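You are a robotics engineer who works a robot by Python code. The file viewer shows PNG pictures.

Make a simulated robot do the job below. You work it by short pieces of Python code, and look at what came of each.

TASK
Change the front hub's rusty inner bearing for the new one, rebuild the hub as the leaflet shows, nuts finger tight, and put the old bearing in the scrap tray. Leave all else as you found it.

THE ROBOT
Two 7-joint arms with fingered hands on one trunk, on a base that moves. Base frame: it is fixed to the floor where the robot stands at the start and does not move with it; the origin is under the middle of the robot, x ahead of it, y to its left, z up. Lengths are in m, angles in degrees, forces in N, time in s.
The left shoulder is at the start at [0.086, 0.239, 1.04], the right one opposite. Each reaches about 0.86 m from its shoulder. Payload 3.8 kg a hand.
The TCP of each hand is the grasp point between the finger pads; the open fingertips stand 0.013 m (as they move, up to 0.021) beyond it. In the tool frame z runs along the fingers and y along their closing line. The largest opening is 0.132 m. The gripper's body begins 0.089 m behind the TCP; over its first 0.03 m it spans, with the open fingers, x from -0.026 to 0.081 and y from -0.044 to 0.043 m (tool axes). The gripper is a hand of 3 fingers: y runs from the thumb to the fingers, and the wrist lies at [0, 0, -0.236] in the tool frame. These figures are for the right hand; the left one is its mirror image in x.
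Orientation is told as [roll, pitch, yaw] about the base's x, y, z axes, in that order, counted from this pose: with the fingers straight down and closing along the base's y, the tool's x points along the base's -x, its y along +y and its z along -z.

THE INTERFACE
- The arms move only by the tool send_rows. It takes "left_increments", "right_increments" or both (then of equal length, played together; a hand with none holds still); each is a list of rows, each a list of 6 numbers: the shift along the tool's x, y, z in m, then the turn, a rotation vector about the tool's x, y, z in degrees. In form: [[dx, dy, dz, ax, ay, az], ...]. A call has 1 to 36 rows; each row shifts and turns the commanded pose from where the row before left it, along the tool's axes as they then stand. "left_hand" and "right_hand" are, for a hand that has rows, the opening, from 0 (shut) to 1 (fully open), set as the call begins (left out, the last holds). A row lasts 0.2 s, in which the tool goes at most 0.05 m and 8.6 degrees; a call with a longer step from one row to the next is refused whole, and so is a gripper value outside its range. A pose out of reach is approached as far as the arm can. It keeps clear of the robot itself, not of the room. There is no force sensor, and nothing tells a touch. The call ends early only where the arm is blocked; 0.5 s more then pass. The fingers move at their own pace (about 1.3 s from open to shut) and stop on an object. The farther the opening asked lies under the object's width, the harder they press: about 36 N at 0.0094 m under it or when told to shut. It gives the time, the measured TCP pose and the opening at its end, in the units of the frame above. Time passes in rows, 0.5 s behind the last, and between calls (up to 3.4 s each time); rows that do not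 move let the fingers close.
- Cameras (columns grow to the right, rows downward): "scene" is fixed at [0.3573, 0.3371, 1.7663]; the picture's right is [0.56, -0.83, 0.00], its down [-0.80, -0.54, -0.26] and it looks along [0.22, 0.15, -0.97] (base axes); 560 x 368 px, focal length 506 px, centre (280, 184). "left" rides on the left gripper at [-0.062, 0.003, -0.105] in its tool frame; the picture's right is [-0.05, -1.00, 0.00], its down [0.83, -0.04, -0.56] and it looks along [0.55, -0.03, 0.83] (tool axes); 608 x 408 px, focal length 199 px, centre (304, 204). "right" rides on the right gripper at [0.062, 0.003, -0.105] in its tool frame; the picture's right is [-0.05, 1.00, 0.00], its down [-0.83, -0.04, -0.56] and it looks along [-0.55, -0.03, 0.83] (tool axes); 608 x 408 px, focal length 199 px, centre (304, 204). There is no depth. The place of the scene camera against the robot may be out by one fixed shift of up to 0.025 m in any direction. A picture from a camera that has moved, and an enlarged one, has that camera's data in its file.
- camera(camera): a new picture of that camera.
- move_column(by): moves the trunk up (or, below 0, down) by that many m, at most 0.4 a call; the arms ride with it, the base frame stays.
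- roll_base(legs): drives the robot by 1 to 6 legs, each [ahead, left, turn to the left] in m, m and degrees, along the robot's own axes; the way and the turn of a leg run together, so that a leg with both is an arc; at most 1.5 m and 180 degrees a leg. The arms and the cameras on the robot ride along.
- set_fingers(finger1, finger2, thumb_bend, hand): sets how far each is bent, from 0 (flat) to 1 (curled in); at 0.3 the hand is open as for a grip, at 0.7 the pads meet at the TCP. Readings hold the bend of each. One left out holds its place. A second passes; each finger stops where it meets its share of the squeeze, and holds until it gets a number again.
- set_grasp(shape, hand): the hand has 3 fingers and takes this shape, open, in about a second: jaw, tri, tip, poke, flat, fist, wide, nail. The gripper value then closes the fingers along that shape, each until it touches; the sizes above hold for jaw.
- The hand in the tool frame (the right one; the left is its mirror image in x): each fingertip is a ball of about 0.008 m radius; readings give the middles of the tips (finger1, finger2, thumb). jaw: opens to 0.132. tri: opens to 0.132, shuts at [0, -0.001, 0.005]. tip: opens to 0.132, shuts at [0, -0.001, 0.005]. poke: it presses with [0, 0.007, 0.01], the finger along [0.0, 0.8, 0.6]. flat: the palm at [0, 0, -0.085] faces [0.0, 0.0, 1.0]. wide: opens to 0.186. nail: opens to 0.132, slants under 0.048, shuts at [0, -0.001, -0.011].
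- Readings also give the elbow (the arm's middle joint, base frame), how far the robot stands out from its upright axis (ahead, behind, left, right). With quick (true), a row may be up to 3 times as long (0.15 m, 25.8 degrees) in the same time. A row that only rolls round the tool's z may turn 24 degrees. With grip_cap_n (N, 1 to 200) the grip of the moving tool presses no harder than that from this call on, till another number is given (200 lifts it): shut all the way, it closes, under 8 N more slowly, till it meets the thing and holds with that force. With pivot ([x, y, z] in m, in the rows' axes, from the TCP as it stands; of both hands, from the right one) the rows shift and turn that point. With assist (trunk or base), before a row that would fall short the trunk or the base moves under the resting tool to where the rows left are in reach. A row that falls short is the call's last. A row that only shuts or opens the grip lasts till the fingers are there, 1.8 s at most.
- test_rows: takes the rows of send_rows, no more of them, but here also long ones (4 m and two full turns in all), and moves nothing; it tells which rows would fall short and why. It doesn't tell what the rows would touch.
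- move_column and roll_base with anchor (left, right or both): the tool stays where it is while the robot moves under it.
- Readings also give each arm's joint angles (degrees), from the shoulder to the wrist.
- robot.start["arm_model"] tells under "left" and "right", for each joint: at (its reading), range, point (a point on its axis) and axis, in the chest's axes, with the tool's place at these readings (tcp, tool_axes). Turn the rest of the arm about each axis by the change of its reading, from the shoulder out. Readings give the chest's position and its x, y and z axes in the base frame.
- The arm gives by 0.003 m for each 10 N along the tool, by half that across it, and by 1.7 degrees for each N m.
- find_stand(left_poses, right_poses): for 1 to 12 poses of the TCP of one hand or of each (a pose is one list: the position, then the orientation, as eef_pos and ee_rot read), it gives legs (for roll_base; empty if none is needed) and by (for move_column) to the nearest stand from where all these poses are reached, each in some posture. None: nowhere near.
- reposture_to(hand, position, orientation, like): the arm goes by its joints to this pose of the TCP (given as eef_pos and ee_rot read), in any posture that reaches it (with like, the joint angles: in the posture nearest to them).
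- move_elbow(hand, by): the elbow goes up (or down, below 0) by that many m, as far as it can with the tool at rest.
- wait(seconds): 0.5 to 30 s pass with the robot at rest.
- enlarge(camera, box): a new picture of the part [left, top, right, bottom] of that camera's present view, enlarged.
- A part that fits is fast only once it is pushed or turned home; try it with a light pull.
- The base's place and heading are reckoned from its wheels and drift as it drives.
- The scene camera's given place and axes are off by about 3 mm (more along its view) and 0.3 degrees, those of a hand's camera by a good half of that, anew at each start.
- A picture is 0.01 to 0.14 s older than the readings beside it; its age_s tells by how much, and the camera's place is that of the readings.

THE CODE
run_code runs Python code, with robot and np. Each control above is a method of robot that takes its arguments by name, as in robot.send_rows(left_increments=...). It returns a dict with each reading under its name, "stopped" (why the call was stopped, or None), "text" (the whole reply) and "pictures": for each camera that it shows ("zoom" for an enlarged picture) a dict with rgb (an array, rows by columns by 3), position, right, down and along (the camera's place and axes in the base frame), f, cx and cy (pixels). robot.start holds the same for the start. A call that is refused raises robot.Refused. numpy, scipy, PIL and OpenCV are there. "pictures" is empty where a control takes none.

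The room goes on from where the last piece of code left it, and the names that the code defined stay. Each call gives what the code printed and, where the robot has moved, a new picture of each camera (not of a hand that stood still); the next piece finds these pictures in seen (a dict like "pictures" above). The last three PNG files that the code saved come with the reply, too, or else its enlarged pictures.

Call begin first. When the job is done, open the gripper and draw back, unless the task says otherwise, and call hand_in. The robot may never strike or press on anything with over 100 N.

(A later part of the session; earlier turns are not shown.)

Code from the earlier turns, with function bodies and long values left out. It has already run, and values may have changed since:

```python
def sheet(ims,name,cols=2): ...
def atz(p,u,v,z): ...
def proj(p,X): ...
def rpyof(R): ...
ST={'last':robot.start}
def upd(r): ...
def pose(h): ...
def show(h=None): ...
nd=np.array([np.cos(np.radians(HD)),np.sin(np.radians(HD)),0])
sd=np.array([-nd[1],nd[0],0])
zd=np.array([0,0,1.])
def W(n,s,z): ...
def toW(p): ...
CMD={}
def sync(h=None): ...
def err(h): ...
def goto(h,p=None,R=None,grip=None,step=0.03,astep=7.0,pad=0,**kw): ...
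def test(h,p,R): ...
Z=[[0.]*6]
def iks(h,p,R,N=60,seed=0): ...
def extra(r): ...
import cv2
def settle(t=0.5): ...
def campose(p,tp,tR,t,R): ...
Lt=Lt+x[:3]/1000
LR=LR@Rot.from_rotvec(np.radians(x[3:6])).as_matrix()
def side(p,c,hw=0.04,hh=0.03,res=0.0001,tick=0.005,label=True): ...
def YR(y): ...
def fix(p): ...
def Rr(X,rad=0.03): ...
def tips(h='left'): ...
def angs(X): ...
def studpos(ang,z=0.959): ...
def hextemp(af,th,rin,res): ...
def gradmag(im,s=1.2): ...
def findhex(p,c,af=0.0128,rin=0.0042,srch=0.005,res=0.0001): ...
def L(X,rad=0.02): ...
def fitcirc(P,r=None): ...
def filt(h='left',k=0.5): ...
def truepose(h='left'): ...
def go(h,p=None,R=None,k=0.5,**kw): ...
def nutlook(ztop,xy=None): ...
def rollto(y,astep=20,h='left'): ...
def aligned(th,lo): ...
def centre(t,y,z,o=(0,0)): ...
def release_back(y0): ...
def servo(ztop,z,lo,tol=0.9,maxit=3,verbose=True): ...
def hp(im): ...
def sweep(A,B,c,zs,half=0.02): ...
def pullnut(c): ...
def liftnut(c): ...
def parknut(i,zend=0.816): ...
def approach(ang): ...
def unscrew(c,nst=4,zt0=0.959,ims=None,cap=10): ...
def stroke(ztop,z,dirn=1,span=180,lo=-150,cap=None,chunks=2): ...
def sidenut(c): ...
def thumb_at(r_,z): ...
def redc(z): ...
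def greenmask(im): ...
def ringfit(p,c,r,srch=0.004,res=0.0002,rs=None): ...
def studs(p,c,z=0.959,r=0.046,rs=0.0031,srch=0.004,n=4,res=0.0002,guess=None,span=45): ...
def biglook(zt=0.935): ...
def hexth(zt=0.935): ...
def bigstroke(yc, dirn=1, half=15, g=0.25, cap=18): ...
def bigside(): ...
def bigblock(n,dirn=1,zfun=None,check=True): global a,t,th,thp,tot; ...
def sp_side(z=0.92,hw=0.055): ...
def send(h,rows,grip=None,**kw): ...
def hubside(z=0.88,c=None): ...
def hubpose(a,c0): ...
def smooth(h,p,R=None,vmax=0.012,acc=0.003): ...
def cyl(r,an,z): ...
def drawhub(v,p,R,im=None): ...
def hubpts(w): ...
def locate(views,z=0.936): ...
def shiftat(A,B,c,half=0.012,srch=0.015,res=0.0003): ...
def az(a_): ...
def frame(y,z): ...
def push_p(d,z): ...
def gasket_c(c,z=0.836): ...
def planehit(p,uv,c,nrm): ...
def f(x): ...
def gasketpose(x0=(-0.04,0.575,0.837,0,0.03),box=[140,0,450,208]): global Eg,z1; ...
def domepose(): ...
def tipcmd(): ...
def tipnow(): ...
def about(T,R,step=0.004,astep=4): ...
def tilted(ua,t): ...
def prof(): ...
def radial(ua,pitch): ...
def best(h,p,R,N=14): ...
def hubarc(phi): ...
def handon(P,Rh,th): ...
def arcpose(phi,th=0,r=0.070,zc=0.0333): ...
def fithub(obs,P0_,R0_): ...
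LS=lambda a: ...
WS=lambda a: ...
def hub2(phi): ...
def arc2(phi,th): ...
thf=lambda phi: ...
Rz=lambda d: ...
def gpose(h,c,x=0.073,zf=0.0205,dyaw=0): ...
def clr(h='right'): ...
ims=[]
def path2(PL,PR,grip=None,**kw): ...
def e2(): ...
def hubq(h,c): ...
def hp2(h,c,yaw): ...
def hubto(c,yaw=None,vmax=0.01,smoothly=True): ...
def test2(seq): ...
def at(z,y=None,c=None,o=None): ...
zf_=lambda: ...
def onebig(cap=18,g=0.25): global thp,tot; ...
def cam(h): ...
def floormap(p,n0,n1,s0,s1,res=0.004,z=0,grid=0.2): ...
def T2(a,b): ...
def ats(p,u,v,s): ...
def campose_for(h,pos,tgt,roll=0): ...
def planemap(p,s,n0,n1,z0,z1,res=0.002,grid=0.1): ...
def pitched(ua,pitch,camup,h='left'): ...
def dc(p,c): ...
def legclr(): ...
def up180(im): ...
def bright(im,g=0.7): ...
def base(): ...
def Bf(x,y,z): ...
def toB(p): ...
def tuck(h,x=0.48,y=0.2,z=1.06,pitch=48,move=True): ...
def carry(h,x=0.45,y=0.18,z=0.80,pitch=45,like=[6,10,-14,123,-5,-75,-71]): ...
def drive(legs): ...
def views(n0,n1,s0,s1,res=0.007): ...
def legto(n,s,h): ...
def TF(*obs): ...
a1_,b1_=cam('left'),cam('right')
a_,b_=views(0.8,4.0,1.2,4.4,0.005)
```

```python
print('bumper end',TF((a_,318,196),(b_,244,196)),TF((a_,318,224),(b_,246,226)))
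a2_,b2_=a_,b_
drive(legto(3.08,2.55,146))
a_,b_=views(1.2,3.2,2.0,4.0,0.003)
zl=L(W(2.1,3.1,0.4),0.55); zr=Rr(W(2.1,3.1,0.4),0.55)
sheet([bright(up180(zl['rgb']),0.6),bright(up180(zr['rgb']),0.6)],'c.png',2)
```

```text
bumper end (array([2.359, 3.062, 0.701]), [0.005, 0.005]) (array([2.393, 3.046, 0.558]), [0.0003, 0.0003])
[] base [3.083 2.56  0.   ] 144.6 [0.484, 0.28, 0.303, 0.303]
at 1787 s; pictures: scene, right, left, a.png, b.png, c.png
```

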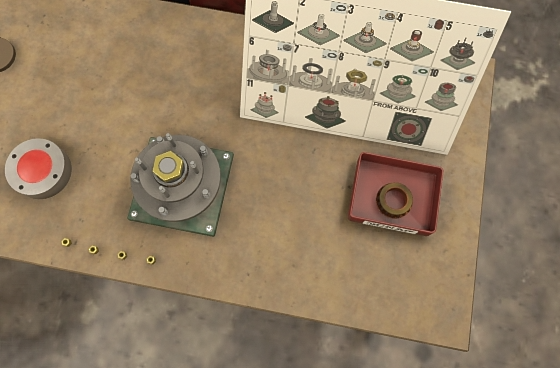

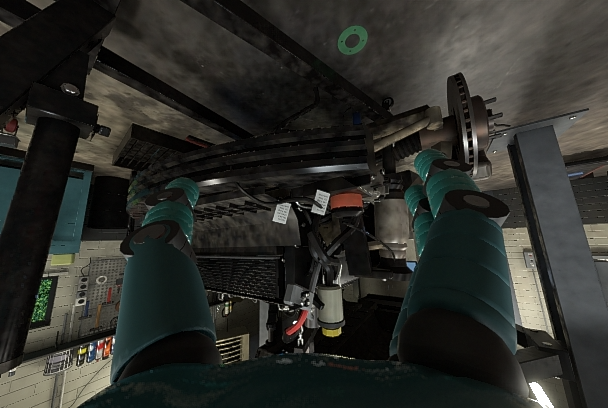

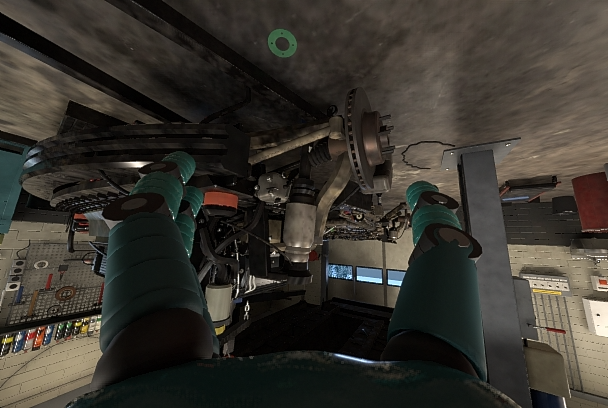

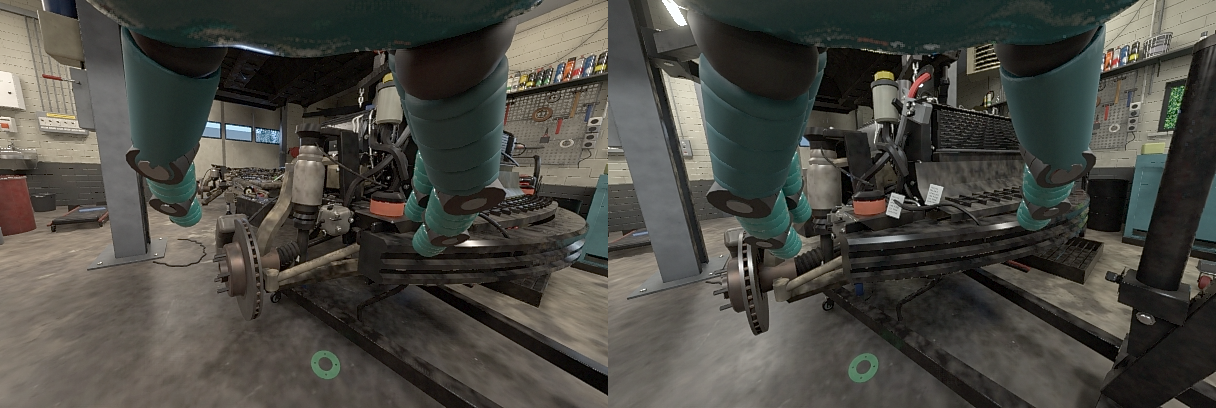

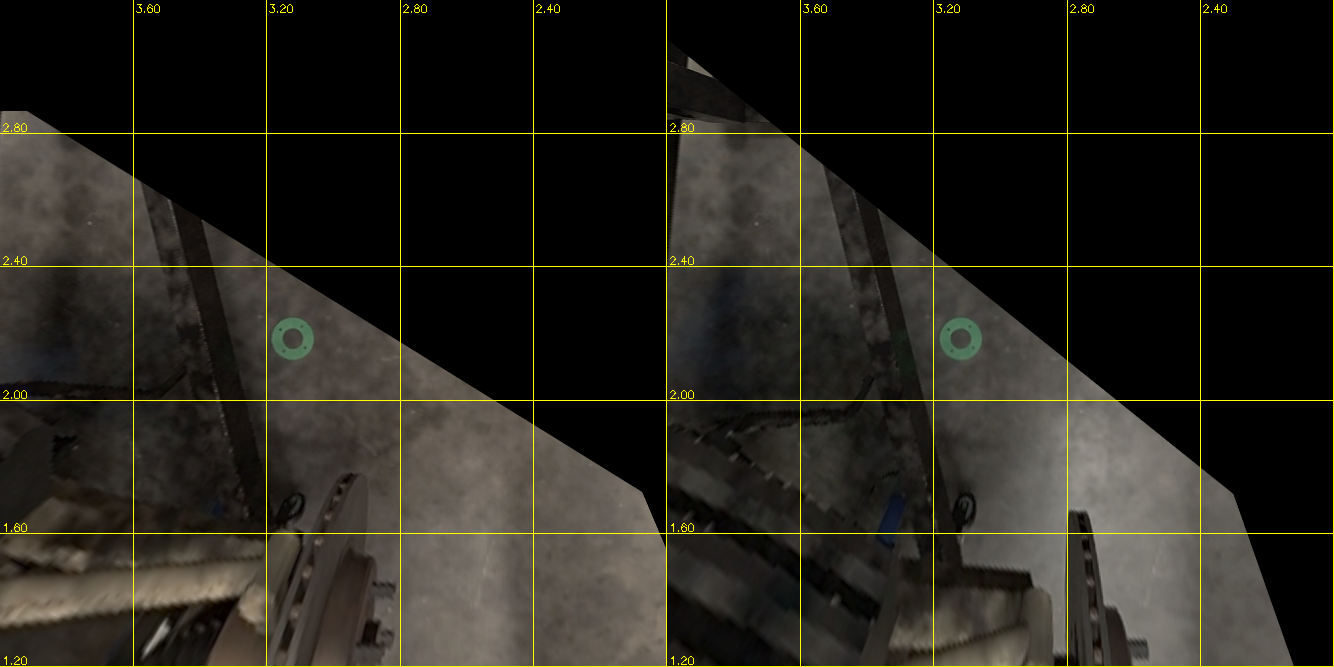

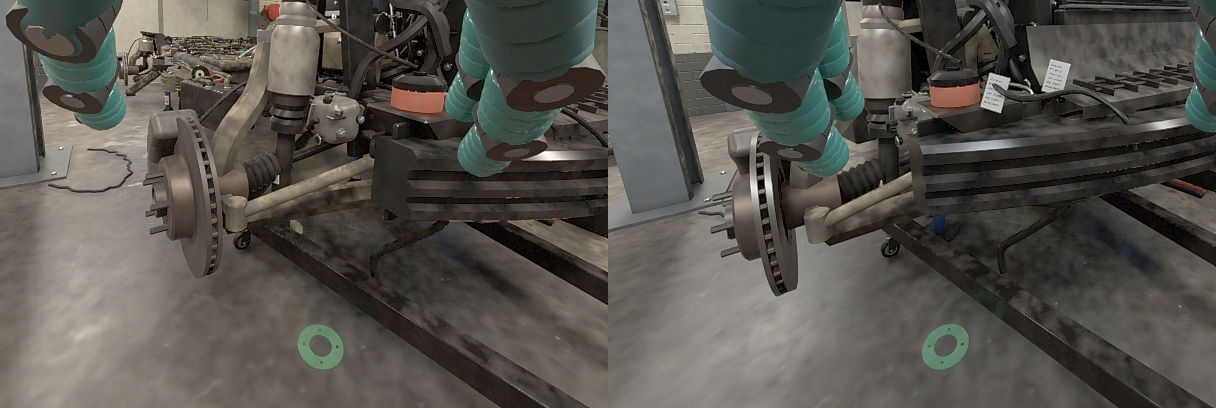

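```python
for nm,a,b in [('disc near',(209,195),(160,215)),('disc bottom',(203,277),(173,295)),('stud',(150,231),(113,254)),('bump low',(408,220),(314,213)),('bump top',(406,150),(312,143)),('tie rod',(236,200),(208,212)),('tie bot',(236,231),(208,242)),('caster',(242,243),(281,251)),('hose end',(375,275),(394,272)),('gasket',(320,347),(337,348)),('orange',(417,100),(345,98))]:
    print(nm,TF((zl,*a),(zr,*b)))
for z in [0.09,0.16]:
    print(z,[toW(atz(zl,608-u,408-v,z)).round(3) for u,v in [(300,265),(510,400)]],[toW(atz(zr,608-u,408-v,z)).round(3) for u,v in [(330,272),(480,390)]])
```

```text
disc near (array([2.166, 2.815, 0.528]), [0.0061, 0.0061])
disc bottom (array([2.148, 2.806, 0.337]), [0.0032, 0.0032])
stud (array([2.065, 2.72 , 0.425]), [0.0026, 0.0026])
bump low (array([2.467, 3.012, 0.588]), [0.0007, 0.0007])
bump top (array([2.438, 3.029, 0.685]), [0.0016, 0.0016])
tie rod (array([2.13 , 2.888, 0.482]), [0.0029, 0.0029])
tie bot (array([2.153, 2.879, 0.425]), [0.0014, 0.0014])
caster (array([1.733, 3.092, 0.043]), [0.0053, 0.0053])
hose end (array([2.194, 3.31 , 0.144]), [0.0092, 0.0092])
gasket (array([ 2.183,  3.119, -0.003]), [0.0053, 0.0053])
orange (array([2.394, 3.109, 0.741]), [0.0038, 0.0038])
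0.09 [array([1.982, 3.188, 0.09 ]), array([2.541, 3.348, 0.09 ])] [array([2.019, 3.175, 0.09 ]), array([2.545, 3.293, 0.09 ])]
0.16 [array([2.049, 3.137, 0.16 ]), array([2.556, 3.282, 0.16 ])] [array([2.1  , 3.148, 0.16 ]), array([2.578, 3.256, 0.16 ])]
at 1787 s; pictures: none, as the robot has not moved
```

```python
drive(legto(2.78,2.40,100))
for h in ['left','right']: print(h,toW(pose(h)[0]).round(2))
for by in [-0.24,-0.23]:
    r=upd(robot.move_column(by=by)); sync(); print(extra(r),toB(r['chest position']).round(3),r['stands out'],r['trunk travel left (down, up)'])
show()
a_,b_=cam('left'),cam('right')
sheet([bright(up180(a_['rgb']),0.6),bright(up180(b_['rgb']),0.6)],'a.png',2)
```

```text
[] base [2.784 2.394 0.   ] 101.0 [0.485, 0.28, 0.303, 0.303]
left [2.54 2.82 0.82]
right [2.85 2.88 0.82]
[] [0.065 0.001 0.943] [0.485, 0.299, 0.366, 0.366] [-0.236, 0.245]
[] [0.129 0.    0.714] [0.489, 0.295, 0.374, 0.384] [-0.006, 0.475]
left [1.7315, 4.2271, 0.3394] [0.1, 41.9, -56.4] w 0.1308 j [28.9, 15.6, -19.6, 143.9, -17.7, -85.1, -62.7] el [1.8225, 3.8238, 0.3833]
right [2.0002, 4.4032, 0.3397] [0.1, -42.0, 123.3] w 0.1318 j [29.4, 17.5, -20.4, 143.9, -17.3, -85.4, -60.6] el [2.3377, 4.1696, 0.3827]
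at 1799 s; pictures: scene, right, left, a.png
```

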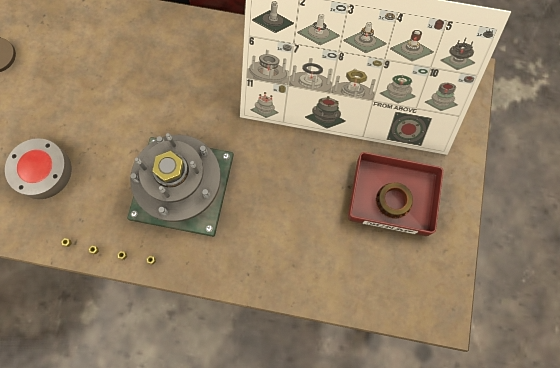

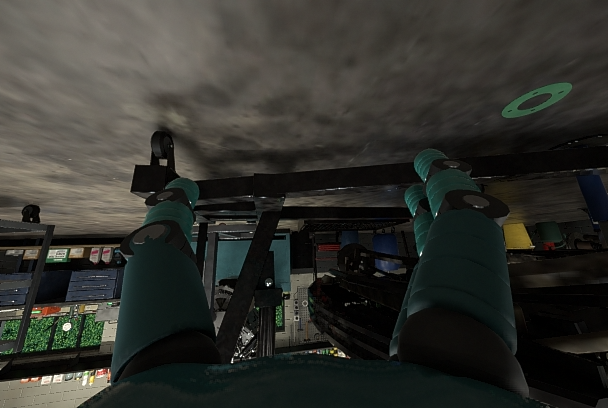

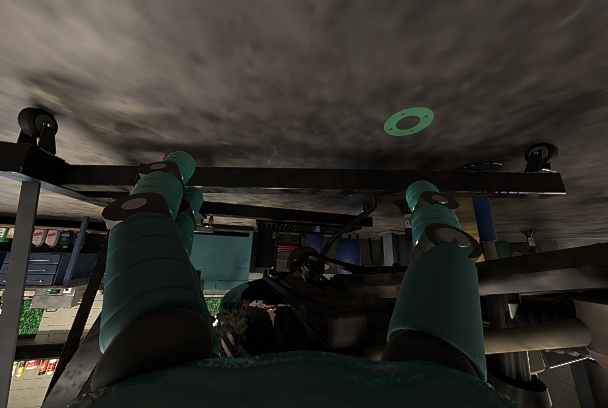

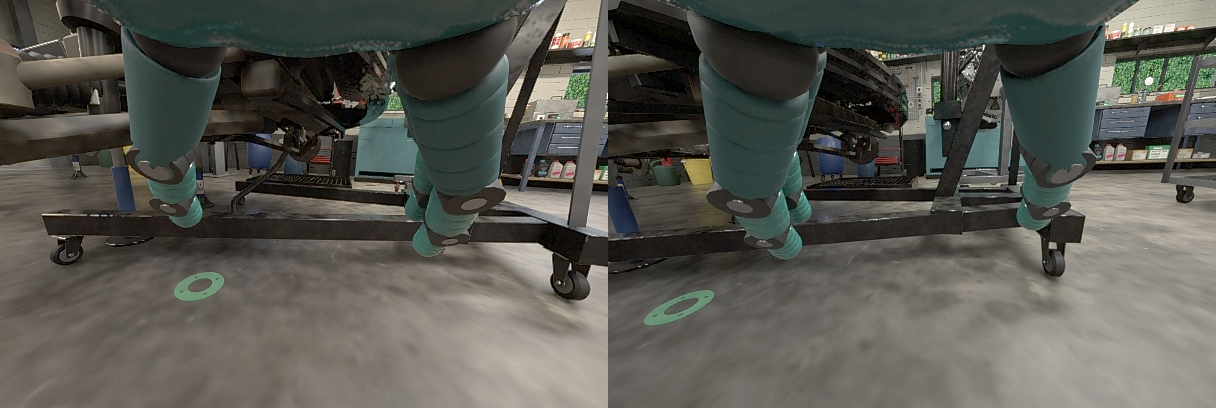

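```python
G1=atz(a_,608-199,408-287,0.001); print(toW(G1),toW(atz(b_,608-71,408-308,0.001)))
zl=L(W(2.15,3.05,0.42),0.2); zr=Rr(W(2.15,3.05,0.42),0.25)
sheet([bright(up180(zl['rgb']),0.55),bright(up180(zr['rgb']),0.55)],'a.png',2)
o,h0=base()
for tgt in [(2.70,2.63),(2.68,2.66)]:
    sh=W(*tgt,0)-o
    for y in [0,45,90,135,180,-45,-90]:
        b=best('left',G1*[1,1,0]+az(-50)*0.047+zd*0.016-sh,YR(y),6)
        print(tgt,y,[(m,q,(np.array(e)+[sh@nd,sh@sd,0]).round(2).tolist()) for m,q,e in b[:1]])
```

```text
[2.1814 3.1115 0.001 ] [2.1797 3.1084 0.001 ]
(2.7, 2.63) 0 [(45, [86, 53, -99, 47, 103, -29, 3], [2.24, 2.93, 0.51])]
(2.7, 2.63) 45 [(45, [79, 53, -83, 47, -91, 35, -131], [2.23, 2.91, 0.5])]
(2.7, 2.63) 90 [(45, [81, 53, -86, 47, 92, -34, 94], [2.23, 2.91, 0.5])]
(2.7, 2.63) 135 [(44, [61, 25, 18, 46, 16, -65, 111], [2.33, 2.85, 0.4])]
(2.7, 2.63) 180 [(20, [95, 50, -127, 47, 134, -21, 172], [2.25, 2.96, 0.52])]
(2.7, 2.63) -45 [(45, [74, 52, -69, 47, 79, -40, -42], [2.23, 2.89, 0.48])]
(2.7, 2.63) -90 [(45, [78, 53, -80, 47, -93, 36, 94], [2.23, 2.9, 0.49])]
(2.68, 2.66) 0 [(57, [79, 58, -89, 59, 81, -31, 19], [2.19, 2.93, 0.51])]
(2.68, 2.66) 45 [(51, [83, 57, -96, 59, 85, -28, 65], [2.2, 2.94, 0.52])]
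(2.68, 2.66) 90 [(57, [79, 58, -87, 59, 80, -32, 108], [2.19, 2.92, 0.51])]
(2.68, 2.66) 135 [(46, [54, 23, 15, 58, 16, -68, 114], [2.32, 2.83, 0.39])]
(2.68, 2.66) 180 [(57, [80, 58, -89, 59, -99, 31, 19], [2.19, 2.93, 0.51])]
(2.68, 2.66) -45 [(56, [60, 50, -44, 58, 57, -49, -37], [2.21, 2.86, 0.46])]
(2.68, 2.66) -90 [(57, [78, 58, -86, 59, -101, 33, 108], [2.19, 2.92, 0.51])]
at 1799 s; pictures: a.png
```

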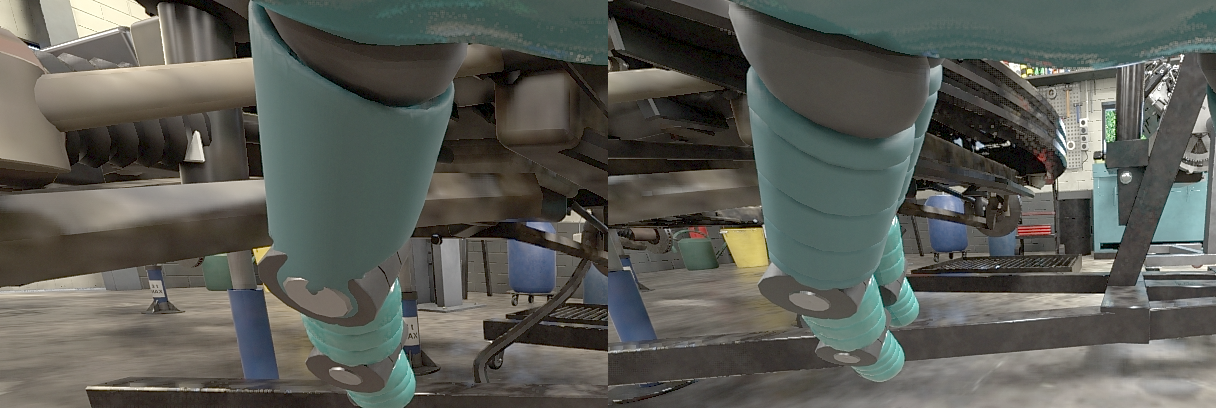

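```python
drive(legto(3.0,2.53,101))
YG=50   # closing line along azimuth 140: fingers on the far side
for y in [50,230]:
    print(y,best('left',Bf(0.48,0.33,0.10),YR(y),10))
p_,R_=campose_for('right',Bf(0.62,-0.02,0.14),Bf(0.48,0.33,0.11),0); print(toB(p_),best('right',p_,R_,10),test('right',p_,R_)[:150])
print(test('left',Bf(0.48,0.33,0.10),YR(50))[:200]); print(test('left',Bf(0.48,0.33,0.10),YR(230))[:200])
```

```text
[] base [3.006 2.524 0.   ] 100.5 [0.489, 0.295, 0.374, 0.384]
50 [(43, [76, 69, -75, 90, -121, 48, -88], [2.47, 2.76, 0.55]), (42, [95, 69, -105, 89, 63, -35, 102], [2.48, 2.82, 0.59])]
230 [(55, [59, 62, -48, 89, 52, -60, -99], [2.48, 2.71, 0.5]), (55, [65, 65, -58, 89, 55, -55, -94], [2.48, 2.73, 0.52])]
[0.575  0.0922 0.1236] [] right hand would fall short: row 9, 10 (row 9: joint 7 at its end (1 is at the shoulder); short by 0.025 m and 9.0 degrees; no clear posture reaches t
every row is in reach
left fingertips at the last pose, as now bent (base frame): [[1.67, 4.389, 0.095], [1.663, 4.366, 0.095], [1.809, 4.333, 0.096]]
every row is in reach
left fingertips at the last pose, as now bent (base frame): [[1.804, 4.322, 0.095], [1.811, 4.345, 0.095], [1.666, 4.378, 0.096]]
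at 1802 s; pictures: scene, right, left
```

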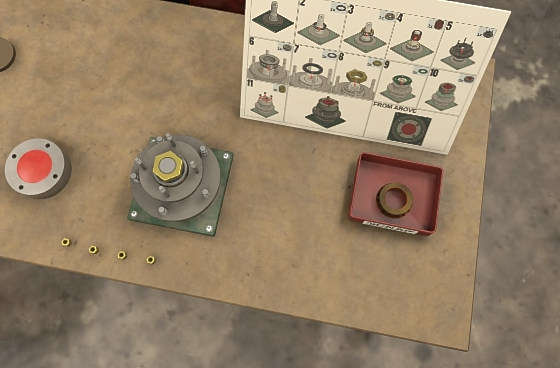

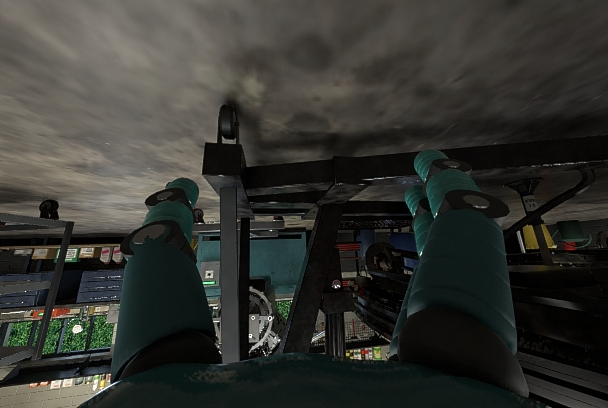

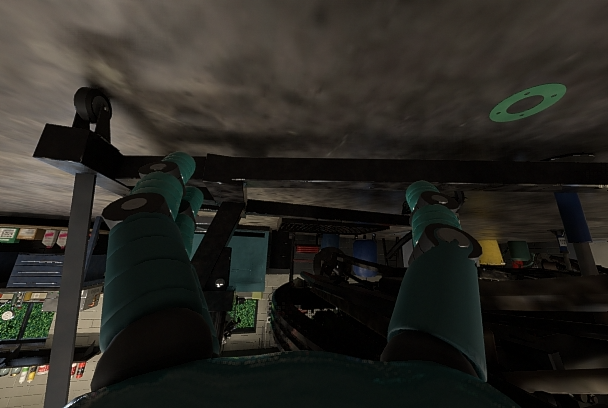

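```python
YG=190; p_=Bf(0.47,0.49,0.07)
print(best('left',p_,YR(YG),10)); print(test('left',p_,YR(YG))[:200])
for pos in [(0.42,0.12,0.14),(0.45,0.05,0.16),(0.5,0.1,0.2)]:
    q_,R_=campose_for('right',Bf(*pos),Bf(0.47,0.5,0.05),0); print(pos,toB(q_).round(2),best('right',q_,R_,10),test('right',q_,R_)[:150])
```

```text
[(65, [64, 72, -66, 67, 83, -37, -167], [2.46, 2.72, 0.55]), (64, [61, 71, -60, 67, -100, 39, 12], [2.46, 2.71, 0.54])]
every row is in reach
left fingertips at the last pose, as now bent (base frame): [[1.639, 4.191, 0.065], [1.659, 4.204, 0.065], [1.568, 4.323, 0.066]]
(0.42, 0.12, 0.14) [0.44 0.24 0.11] [(32, [97, 9, -104, 57, 31, -12, -61], [3.08, 2.94, 0.47]), (30, [80, 9, -74, 57, -134, 24, 71], [3.12, 2.88, 0.42])] every row is in reach
right fingertips at the last pose, as now bent (base frame): [[1.881, 4.306, 0.092], [1.866, 4.298, 0.109], [1.804, 4.434, 0.107
(0.45, 0.05, 0.16) [0.46 0.17 0.12] [(47, [93, 24, -93, 71, 57, -17, -101], [3.16, 2.96, 0.47]), (42, [83, 23, -76, 71, -122, 26, 63], [3.18, 2.93, 0.44])] every row is in reach
right fingertips at the last pose, as now bent (base frame): [[1.933, 4.365, 0.112], [1.919, 4.355, 0.128], [1.846, 4.485, 0.126
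(0.5, 0.1, 0.2) [0.49 0.21 0.15] [(37, [104, 14, -97, 58, -93, 25, 56], [3.09, 2.98, 0.51]), (37, [105, 14, -98, 58, -92, 24, 56], [3.09, 2.98, 0.51])] right hand would fall short: row 8, 9 (row 8: the arm would meet the other arm; short by 0.006 m and 1.0 degrees; the last pose is in reach with the t
at 1802 s; pictures: scene
```

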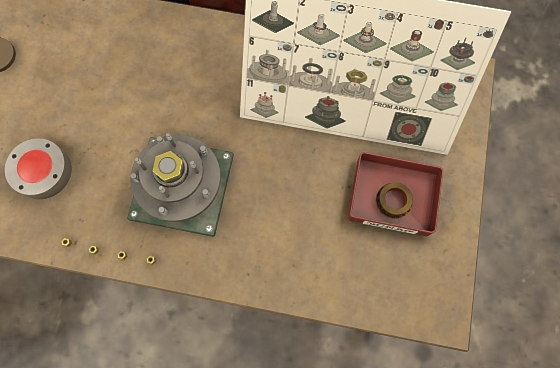

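```python
go('left',Bf(0.45,0.42,0.20),YR(140),step=0.035); go('left',Bf(0.435,0.555,0.06),YR(YG),step=0.03); show('left'); print(toB(ST['last']['left_elbow']).round(3))
r=upd(robot.move_elbow(hand='left',by=-0.08)); print(extra(r),toB(r['left_elbow']).round(3)); show('left')
q_,R_=campose_for('right',Bf(0.44,0.12,0.13),Bf(0.435,0.555,0.05),0); print(test('right',q_,R_)[:100]); go('right',q_,R_,step=0.035); show('right'); print(toB(ST['last']['right_elbow']).round(3))
r=upd(robot.set_grasp(shape='nail',hand='left')); sync('left')
def prof2():
    P_,R_=pose('left'); v=Rr(P_,0.05); res=0.0002
    ys=np.arange(-0.05,0.05,res); zs=np.arange(-0.035,0.025,res)
    X=P_+ys[None,:,None]*R_[:,1]+zs[:,None,None]*R_[:,2]
    uv=proj(v,X).astype(np.float32)-0.5
    im=cv2.remap(v['rgb'],uv[...,0],uv[...,1],cv2.INTER_CUBIC); im=bright(im,0.55).copy()
    for y in np.arange(-0.05,0.05,0.01):
        x=int((y+0.05)/res); cv2.line(im,(x,0),(x,im.shape[0]),(255,255,0),1); cv2.putText(im,'%d'%round(y*1000),(x+2,12),0,0.36,(255,255,0),1)
    for z in np.arange(-0.03,0.025,0.01):
        y=int((z+0.035)/res); cv2.line(im,(0,y),(im.shape[1],y),(255,255,0),1); cv2.putText(im,'%d'%round(z*1000),(2,y-2),0,0.36,(255,255,0),1)
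    return im
ims=[]
for g in [0.34,0.26,0.18,0.05]:
    go('left',grip=g,pad=3,grip_cap_n=20); ims.append(prof2()); print(g,ST['last']['left_grip_width'],tips().round(1).tolist())
sheet(ims,'a.png',2)
```

```text
NOTE ['left hand out of reach, approached as far as the arm can: row 5 (row 5: joint 7 at its end (1 is at the shoulder); short by 0.021 m and 5.0 degrees)']
SHORT [53.9942 41.2051 68.5   ] [  0.4361   0.2715 -24.2003]
Traceback (most recent call last):
  File "code218", line 1, in <module>
    go('left',Bf(0.45,0.42,0.20),YR(140),step=0.035); go('left',Bf(0.435,0.555,0.06),YR(YG),step=0.03); show('left'); print(toB(ST['last']['left_elbow']).round(3))
                                                      ~~^^^^^^^^^^^^^^^^^^^^^^^^^^^^^^^^^^^^^^^^^^^^^^
  File "code29", line 6, in go
    r=goto(h,p,R,**kw); filt(h,k); return r
  File "code6", line 37, in goto
    return send(h,rows,grip,**kw)
  File "code84", line 11, in send
    print('SHORT',e,ea); sync(h); raise RuntimeError('fell short / stopped')
                                  ^^^^^^^^^^^^^^^^^^^^^^^^^^^^^^^^^^^^^^^^^^
RuntimeError: fell short / stopped
at 1809 s; pictures: scene, left
```

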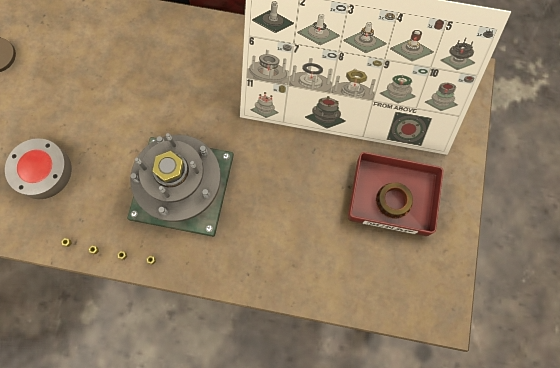

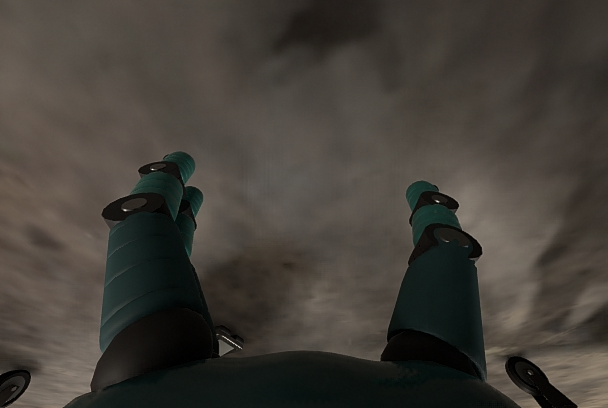

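```python
show('left'); p_=Bf(0.42,0.47,0.14); o=iks('left',p_,YR(YG),N=30); o=[q for q in o if q[1][4]<-20 and q[0]>15 and abs(q[1][6])<100]; o.sort(key=lambda q:abs(q[2][2]-0.46))
print([(round(m),q.round().tolist(),toB(e).round(2).tolist()) for m,q,e in o[:4]])
r=upd(robot.reposture_to(hand='left',position=p_.tolist(),orientation=list(map(float,rpyof(YR(YG)))),like=o[0][1].tolist())); sync('left'); show('left')
go('left',Bf(0.435,0.555,0.06),YR(YG),step=0.03); show('left'); print(toB(ST['last']['left_elbow']).round(3))
r=upd(robot.move_elbow(hand='left',by=-0.08)); print(extra(r),toB(r['left_elbow']).round(3)); show('left')
q_,R_=campose_for('right',Bf(0.44,0.12,0.13),Bf(0.435,0.555,0.05),0); print(test('right',q_,R_)[:100]); go('right',q_,R_,step=0.035); show('right'); print(toB(ST['last']['right_elbow']).round(3))
r=upd(robot.set_grasp(shape='nail',hand='left')); sync('left')
def prof2():
    P_,R_=pose('left'); v=Rr(P_,0.05); res=0.0002
    ys=np.arange(-0.05,0.05,res); zs=np.arange(-0.035,0.025,res)
    X=P_+ys[None,:,None]*R_[:,1]+zs[:,None,None]*R_[:,2]
    uv=proj(v,X).astype(np.float32)-0.5
    im=cv2.remap(v['rgb'],uv[...,0],uv[...,1],cv2.INTER_CUBIC); im=bright(im,0.55).copy()
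    for y in np.arange(-0.05,0.05,0.01):
        x=int((y+0.05)/res); cv2.line(im,(x,0),(x,im.shape[0]),(255,255,0),1); cv2.putText(im,'%d'%round(y*1000),(x+2,12),0,0.36,(255,255,0),1)
    for z in np.arange(-0.03,0.025,0.01):
        y=int((z+0.035)/res); cv2.line(im,(0,y),(im.shape[1],y),(255,255,0),1); cv2.putText(im,'%d'%round(z*1000),(2,y-2),0,0.36,(255,255,0),1)
    return im
ims=[]
for g in [0.34,0.26,0.18,0.05]:
    go('left',grip=g,pad=3,grip_cap_n=20); ims.append(prof2()); print(g,ST['last']['left_grip_width'],tips().round(1).tolist())
sheet(ims,'a.png',2)
```

```text
left [1.628, 4.235, 0.1285] [-0.5, -0.1, -171.5] w 0.1308 j [102.1, 82.6, -125.7, 86.2, 89.7, -15.7, -173.2] el [1.6597, 4.1536, 0.6514]
[(17, [31.0, 35.0, 20.0, 93.0, -147.0, 86.0, -7.0], [0.13, 0.42, 0.42]), (48, [35.0, 77.0, -29.0, 93.0, -116.0, 51.0, 25.0], [0.21, 0.54, 0.57]), (50, [45.0, 84.0, -47.0, 94.0, -112.0, 43.0, 30.0], [0.24, 0.55, 0.6]), (49, [66.0, 88.0, -75.0, 95.0, -109.0, 33.0, 36.0], [0.28, 0.54, 0.63])]
left [1.6526, 4.2276, 0.1399] [0.1, -0.1, -147.4] w 0.1308 j [30.7, 37.8, 17.0, 92.9, -144.3, 84.1, -4.2] el [1.8424, 4.0027, 0.4302]
left [1.5771, 4.1948, 0.0604] [0.1, 0.0, -147.4] w 0.1308 j [42.2, 41.1, 16.6, 57.8, -140.5, 67.4, -22.5] el [1.8017, 4.0566, 0.4311]
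[0.196 0.44  0.431]
['left hand out of reach, approached as far as the arm can: row 1'] [0.21  0.386 0.404]
left [1.5772, 4.195, 0.0601] [0.0, 0.0, -147.4] w 0.1308 j [48.0, 29.9, 38.9, 58.1, -160.0, 74.2, -35.0] el [1.8388, 4.098, 0.404]
every row is in reach
right fingertips at the last pose, as now bent (base frame): [[1.885, 4.314, 0
right [1.8368, 4.3702, 0.1011] [-3.2, -45.7, -141.9] w 0.1318 j [84.3, 7.6, -77.4, 49.0, 79.6, -20.2, -142.6] el [2.221, 4.5124, 0.432]
[ 0.347 -0.161  0.432]
0.34 0.0425 [[-12.1, 28.9, -10.3], [11.5, 30.4, -10.3], [0.0, -31.1, -11.1]]
0.26 0.0338 [[-12.2, 25.6, -10.9], [11.7, 25.1, -11.8], [0.2, -25.3, -12.3]]
0.18 0.0231 [[-11.9, 20.2, -11.1], [11.6, 19.2, -11.8], [0.0, -21.3, -12.4]]
0.05 0.0061 [[-12.1, 11.1, -11.0], [12.3, 11.0, -11.3], [-0.9, -11.6, -12.0]]
at 1829 s; pictures: scene, right, left, a.png
```

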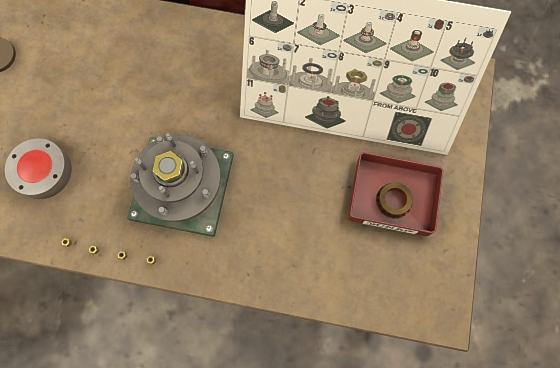

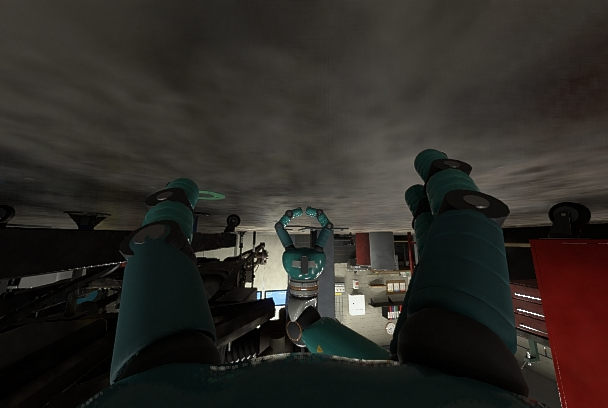

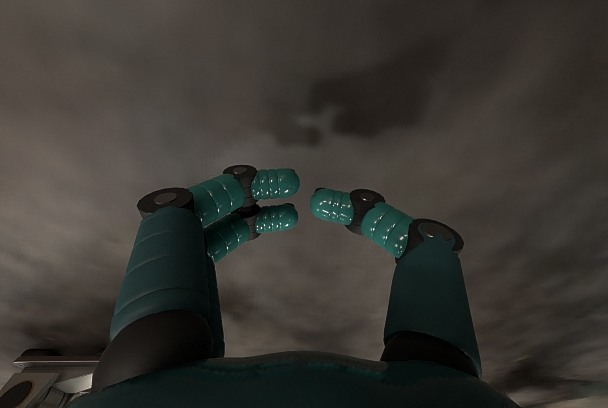

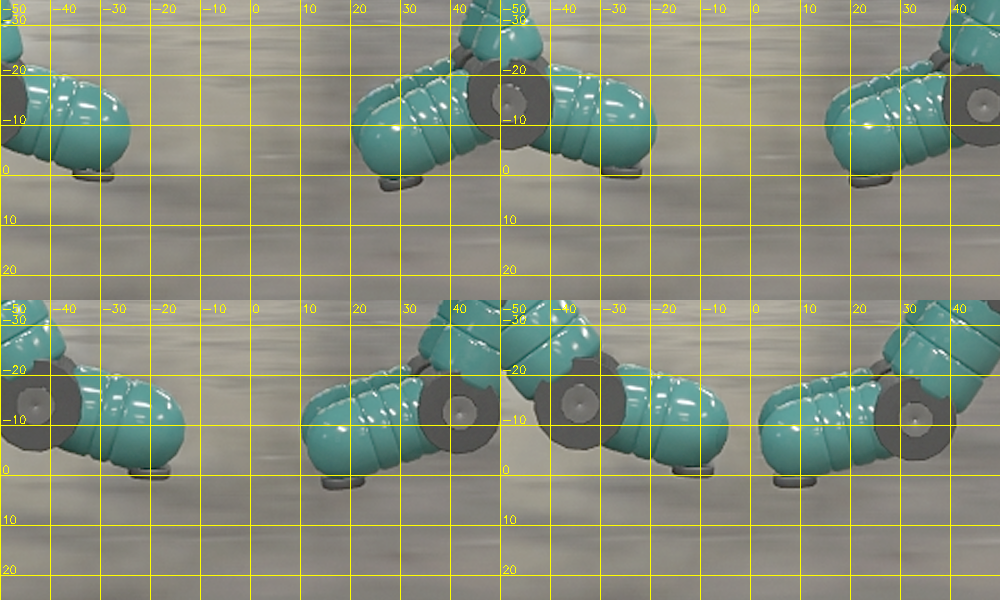

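```python
go('left',grip=0.30)
drive(legto(2.90,2.648,101)[:1])
def gasket_fit(v,c,z=0.002,srch=0.02):
    Y,s2,im=ringfit(v,np.r_[c[:2],z],0.063,srch=srch,res=0.0005,rs=[0.063,0.031]); return Y,s2,im
w=Rr(G1,0.12); print(toW(pose('left')[0]),toW(ST['last']['left_elbow']))
v=cam('left')
sheet([bright(up180(cam('right')['rgb']),0.55),bright(v['rgb'],0.55)],'a.png',2)
```

```text
[] base [2.892 2.651 0.   ] 100.3 [0.523, 0.295, 0.635, 0.312]
[2.2767 2.9791 0.0608] [2.48   2.7851 0.4061]
at 1832 s; pictures: scene, right, left, a.png
```

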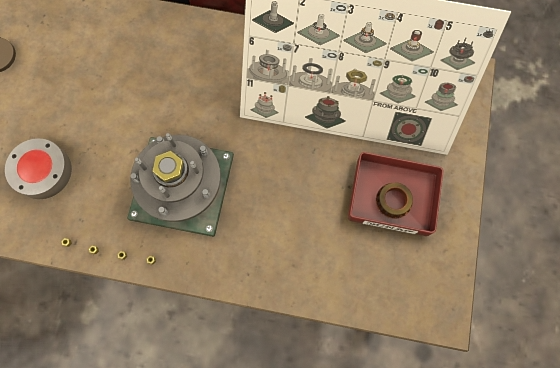

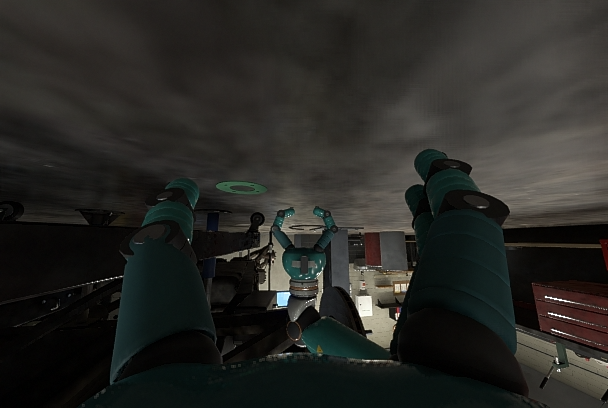

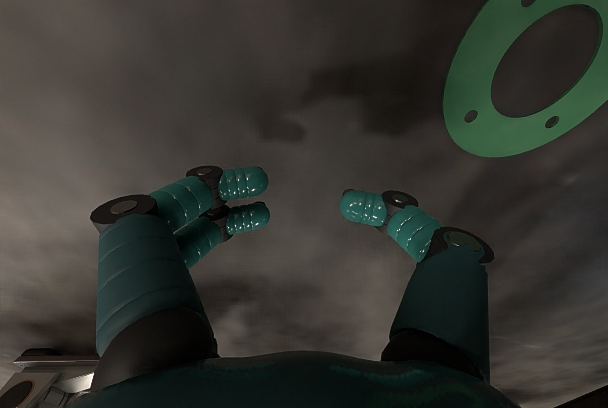

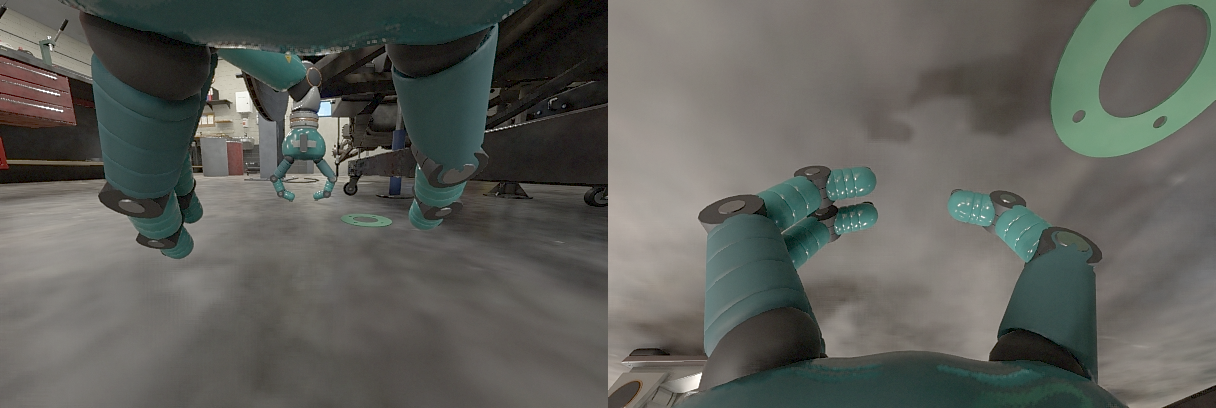

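```python
vv=campose(v,*pose('left'),Lt,LR)
Y,s2,im=gasket_fit(vv,G1,srch=0.03); print(toW(Y),s2)
for uv in [(471,116),(552,122)]:
    q=atz(vv,*uv,0.002)-Y; print(np.hypot(*q[:2]),np.degrees(np.arctan2(q@sd,q@nd)))
G2=Y*[1,1,0]
P_=G2+az(YG+90)*0.046; d=P_-pose('left')[0]; o,h0=base(); print(d@az(h0),d@az(h0+90))
```

```text
[2.1792 3.1228 0.002 ] 4.093917369842529
0.04611790223414061 -36.19197283717965
0.04562355620439941 53.553339318704055
0.11278913846149118 0.07052806291626494
at 1832 s; pictures: none, as the robot has not moved
```

```python
drive([[0.115,0.10,0]])
v=L(G2,0.09); Y,s2,im=gasket_fit(v,G2,srch=0.02); G2=Y*[1,1,0]; print(toW(Y),s2)
P_=G2+az(YG+90)*0.0461
go('left',P_+zd*0.03,YR(YG),step=0.012); settle(); show('left'); print(toW(ST['last']['left_elbow']))
v=L(G2,0.09); w=Rr(P_+zd*0.015,0.06)
for z in [-0.002,0.002,0.006]:
    Y,s2,im=gasket_fit(v,G2,z,srch=0.01); print(toW(Y),s2)
sheet([bright(v['rgb'],0.6),side(w,P_+zd*0.015,0.08,0.04,0.00025,0.005)],'a.png',2)
```

```text
[] base [2.775 2.746 0.   ] 99.7 [0.523, 0.295, 0.635, 0.312]
[2.1784 3.1215 0.002 ] 2.3696117401123047
left [1.3086, 4.3265, 0.0316] [0.0, 0.0, -147.4] w 0.0392 j [46.2, 30.0, 30.3, 56.1, -156.0, 68.4, -29.0] el [1.5485, 4.2111, 0.4043]
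[2.3636 2.8766 0.4043]
[ 2.1787  3.1223 -0.002 ] 2.132230281829834
[2.1787 3.1208 0.002 ] 2.318998336791992
[2.1797 3.1198 0.006 ] 1.6011853218078613
at 1836 s; pictures: scene, right, left, a.png
```

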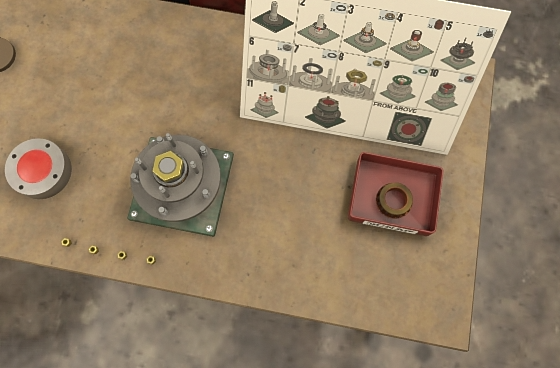

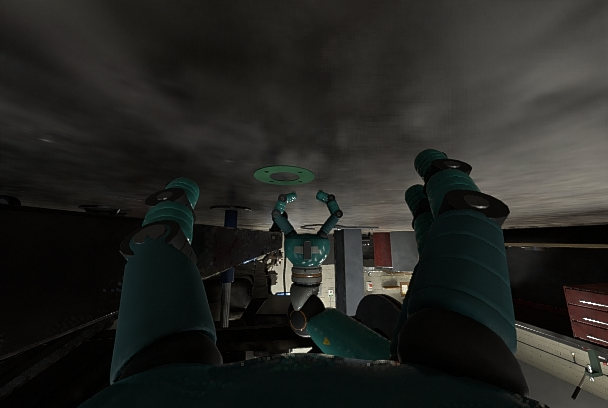

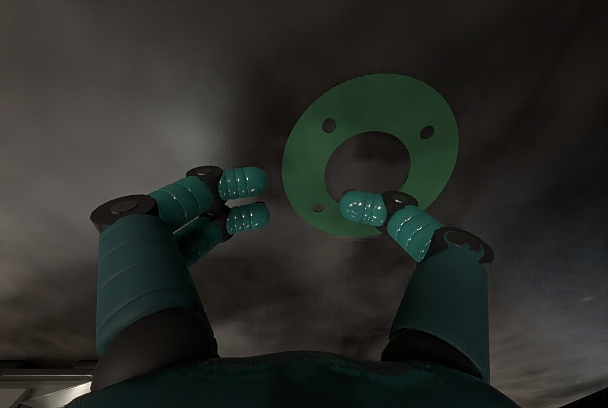

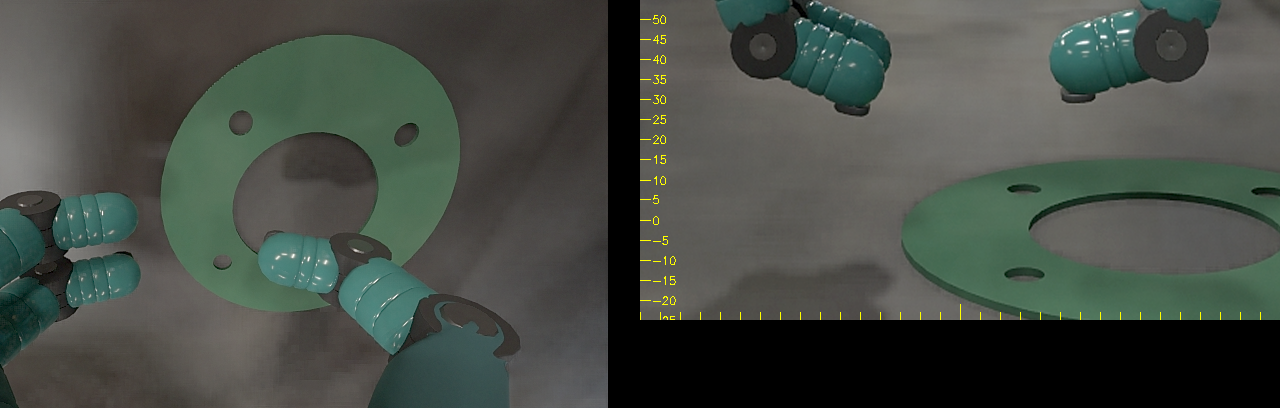

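```python
go('left',P_+zd*0.008,YR(YG),step=0.008)
for z in [0.004,0.002,0.0,-0.002,-0.004]:
    goto('left',P_+zd*z,YR(YG),step=0.002); e=err('left'); print(z,e[0].round(1),e[1].round(2),tips().round(1)[:,1:].tolist())
    if e[0][2]>1.8: break
    filt('left',0.2)
show('left'); v=L(P_,0.06); w=Rr(P_+zd*0.005,0.05)
sheet([bright(v['rgb'],0.6),side(w,P_+zd*0.008,0.05,0.03,0.00016,0.002)],'a.png',2)
```

```text
0.004 [-1.3  3.3 -0.1] [-0.05  0.08 -0.1 ] [[28.4, -10.2], [27.6, -11.3], [-29.2, -11.5]]
0.002 [-1.3  0.4  1.1] [-0.05  0.08 -0.1 ] [[28.4, -10.2], [27.6, -11.3], [-29.2, -11.5]]
0.0 [-0.3 -0.9 -0.4] [ 0.  -0.  -0.1] [[28.4, -10.2], [27.6, -11.3], [-29.2, -11.5]]
-0.002 [-1.6 -0.3 -0.9] [-0.08 -0.05 -0.1 ] [[28.4, -10.2], [27.6, -11.3], [-29.2, -11.5]]
-0.004 [-0.8 -0.9  1. ] [-0.08 -0.05 -0.1 ] [[28.4, -10.2], [27.6, -11.3], [-29.2, -11.5]]
left [1.3073, 4.326, -0.003] [0.1, 0.0, -147.4] w 0.0399 j [49.4, 36.3, 15.5, 41.2, -144.2, 56.5, -27.1] el [1.5193, 4.2225, 0.4167]
at 1840 s; pictures: scene, left, a.png
```

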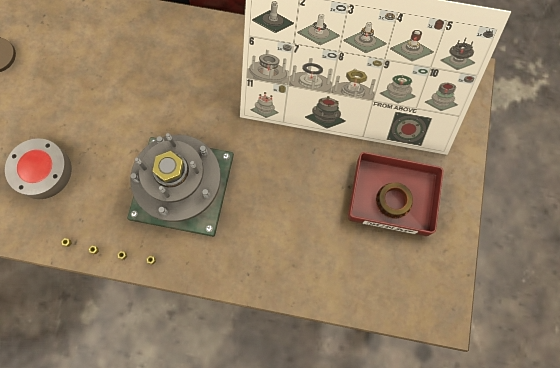

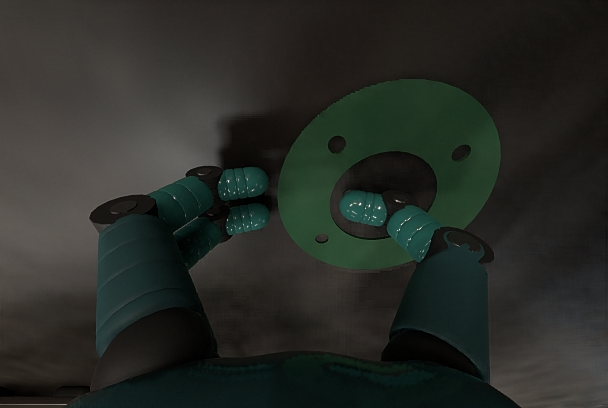

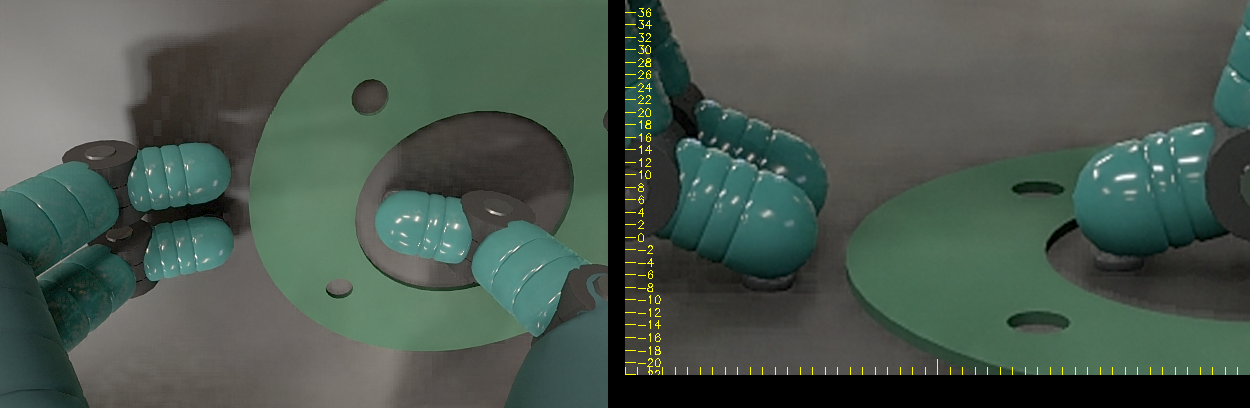

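```python
goto('left',P_+zd*-0.006,YR(YG),step=0.002); e=err('left'); print(e[0].round(1),e[1].round(2),tips().round(1)[:,1:].tolist())
send('left',Z*1,0.0,grip_cap_n=5); settle(1.0); e=err('left'); print(e[0].round(1),e[1].round(2),tips().round(1)[:,1:].tolist(),ST['last']['left_grip_width'])
v=L(P_,0.06); w=Rr(P_+zd*0.005,0.05)
sheet([bright(v['rgb'],0.6),side(w,P_+zd*0.008,0.05,0.03,0.00016,0.002)],'a.png',2)
```

```text
[-1.1 -0.5  2.9] [-0.17 -0.11 -0.  ] [[28.4, -10.2], [27.6, -11.3], [-29.2, -11.5]]
[-0.4 -2.9  1.6] [-0.47 -0.19 -0.1 ] [[15.5, -11.2], [15.8, -11.3], [-26.5, -13.0]] 0.0241
at 1843 s; pictures: scene, left, a.png
```

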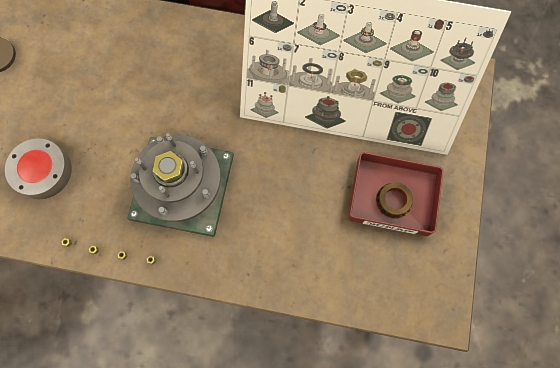

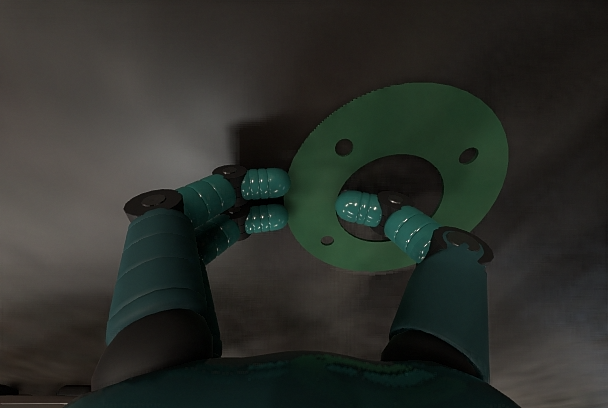

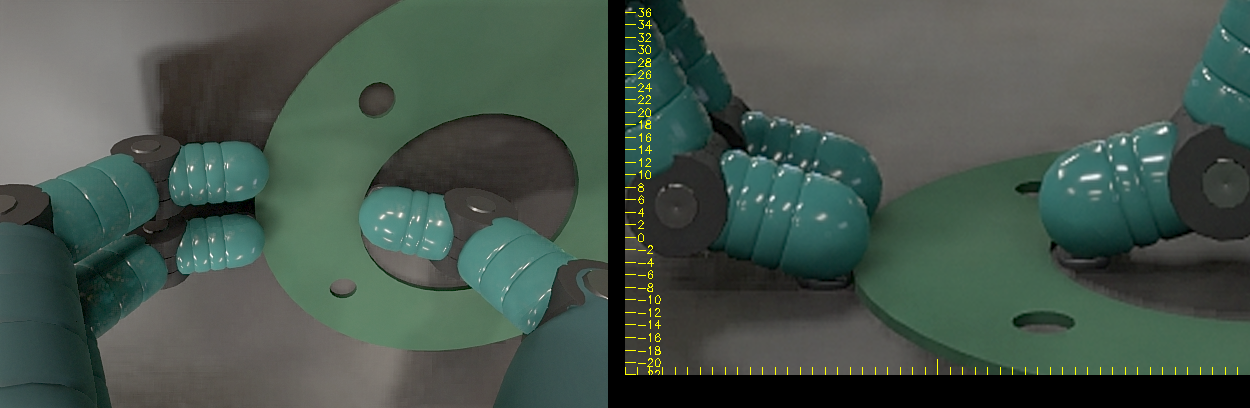

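```python
go('left',CMD['left'][0]+zd*0.024,step=0.008); settle(0.7); print(err('left')[0].round(1),tips().round(1)[:,1:].tolist(),ST['last']['left_grip_width'])
v=L(P_+zd*0.015,0.08); w=Rr(P_+zd*0.015+az(100)*0.04,0.08)
sheet([bright(v['rgb'],0.6),side(w,P_+zd*0.015+az(100)*0.04,0.09,0.045,0.0003,0.005)],'a.png',2)
```

```text
[-0.2 -1.2 -1.2] [[16.3, -9.5], [16.2, -10.3], [-25.1, -11.4]] 0.0196
at 1844 s; pictures: scene, left, a.png
```

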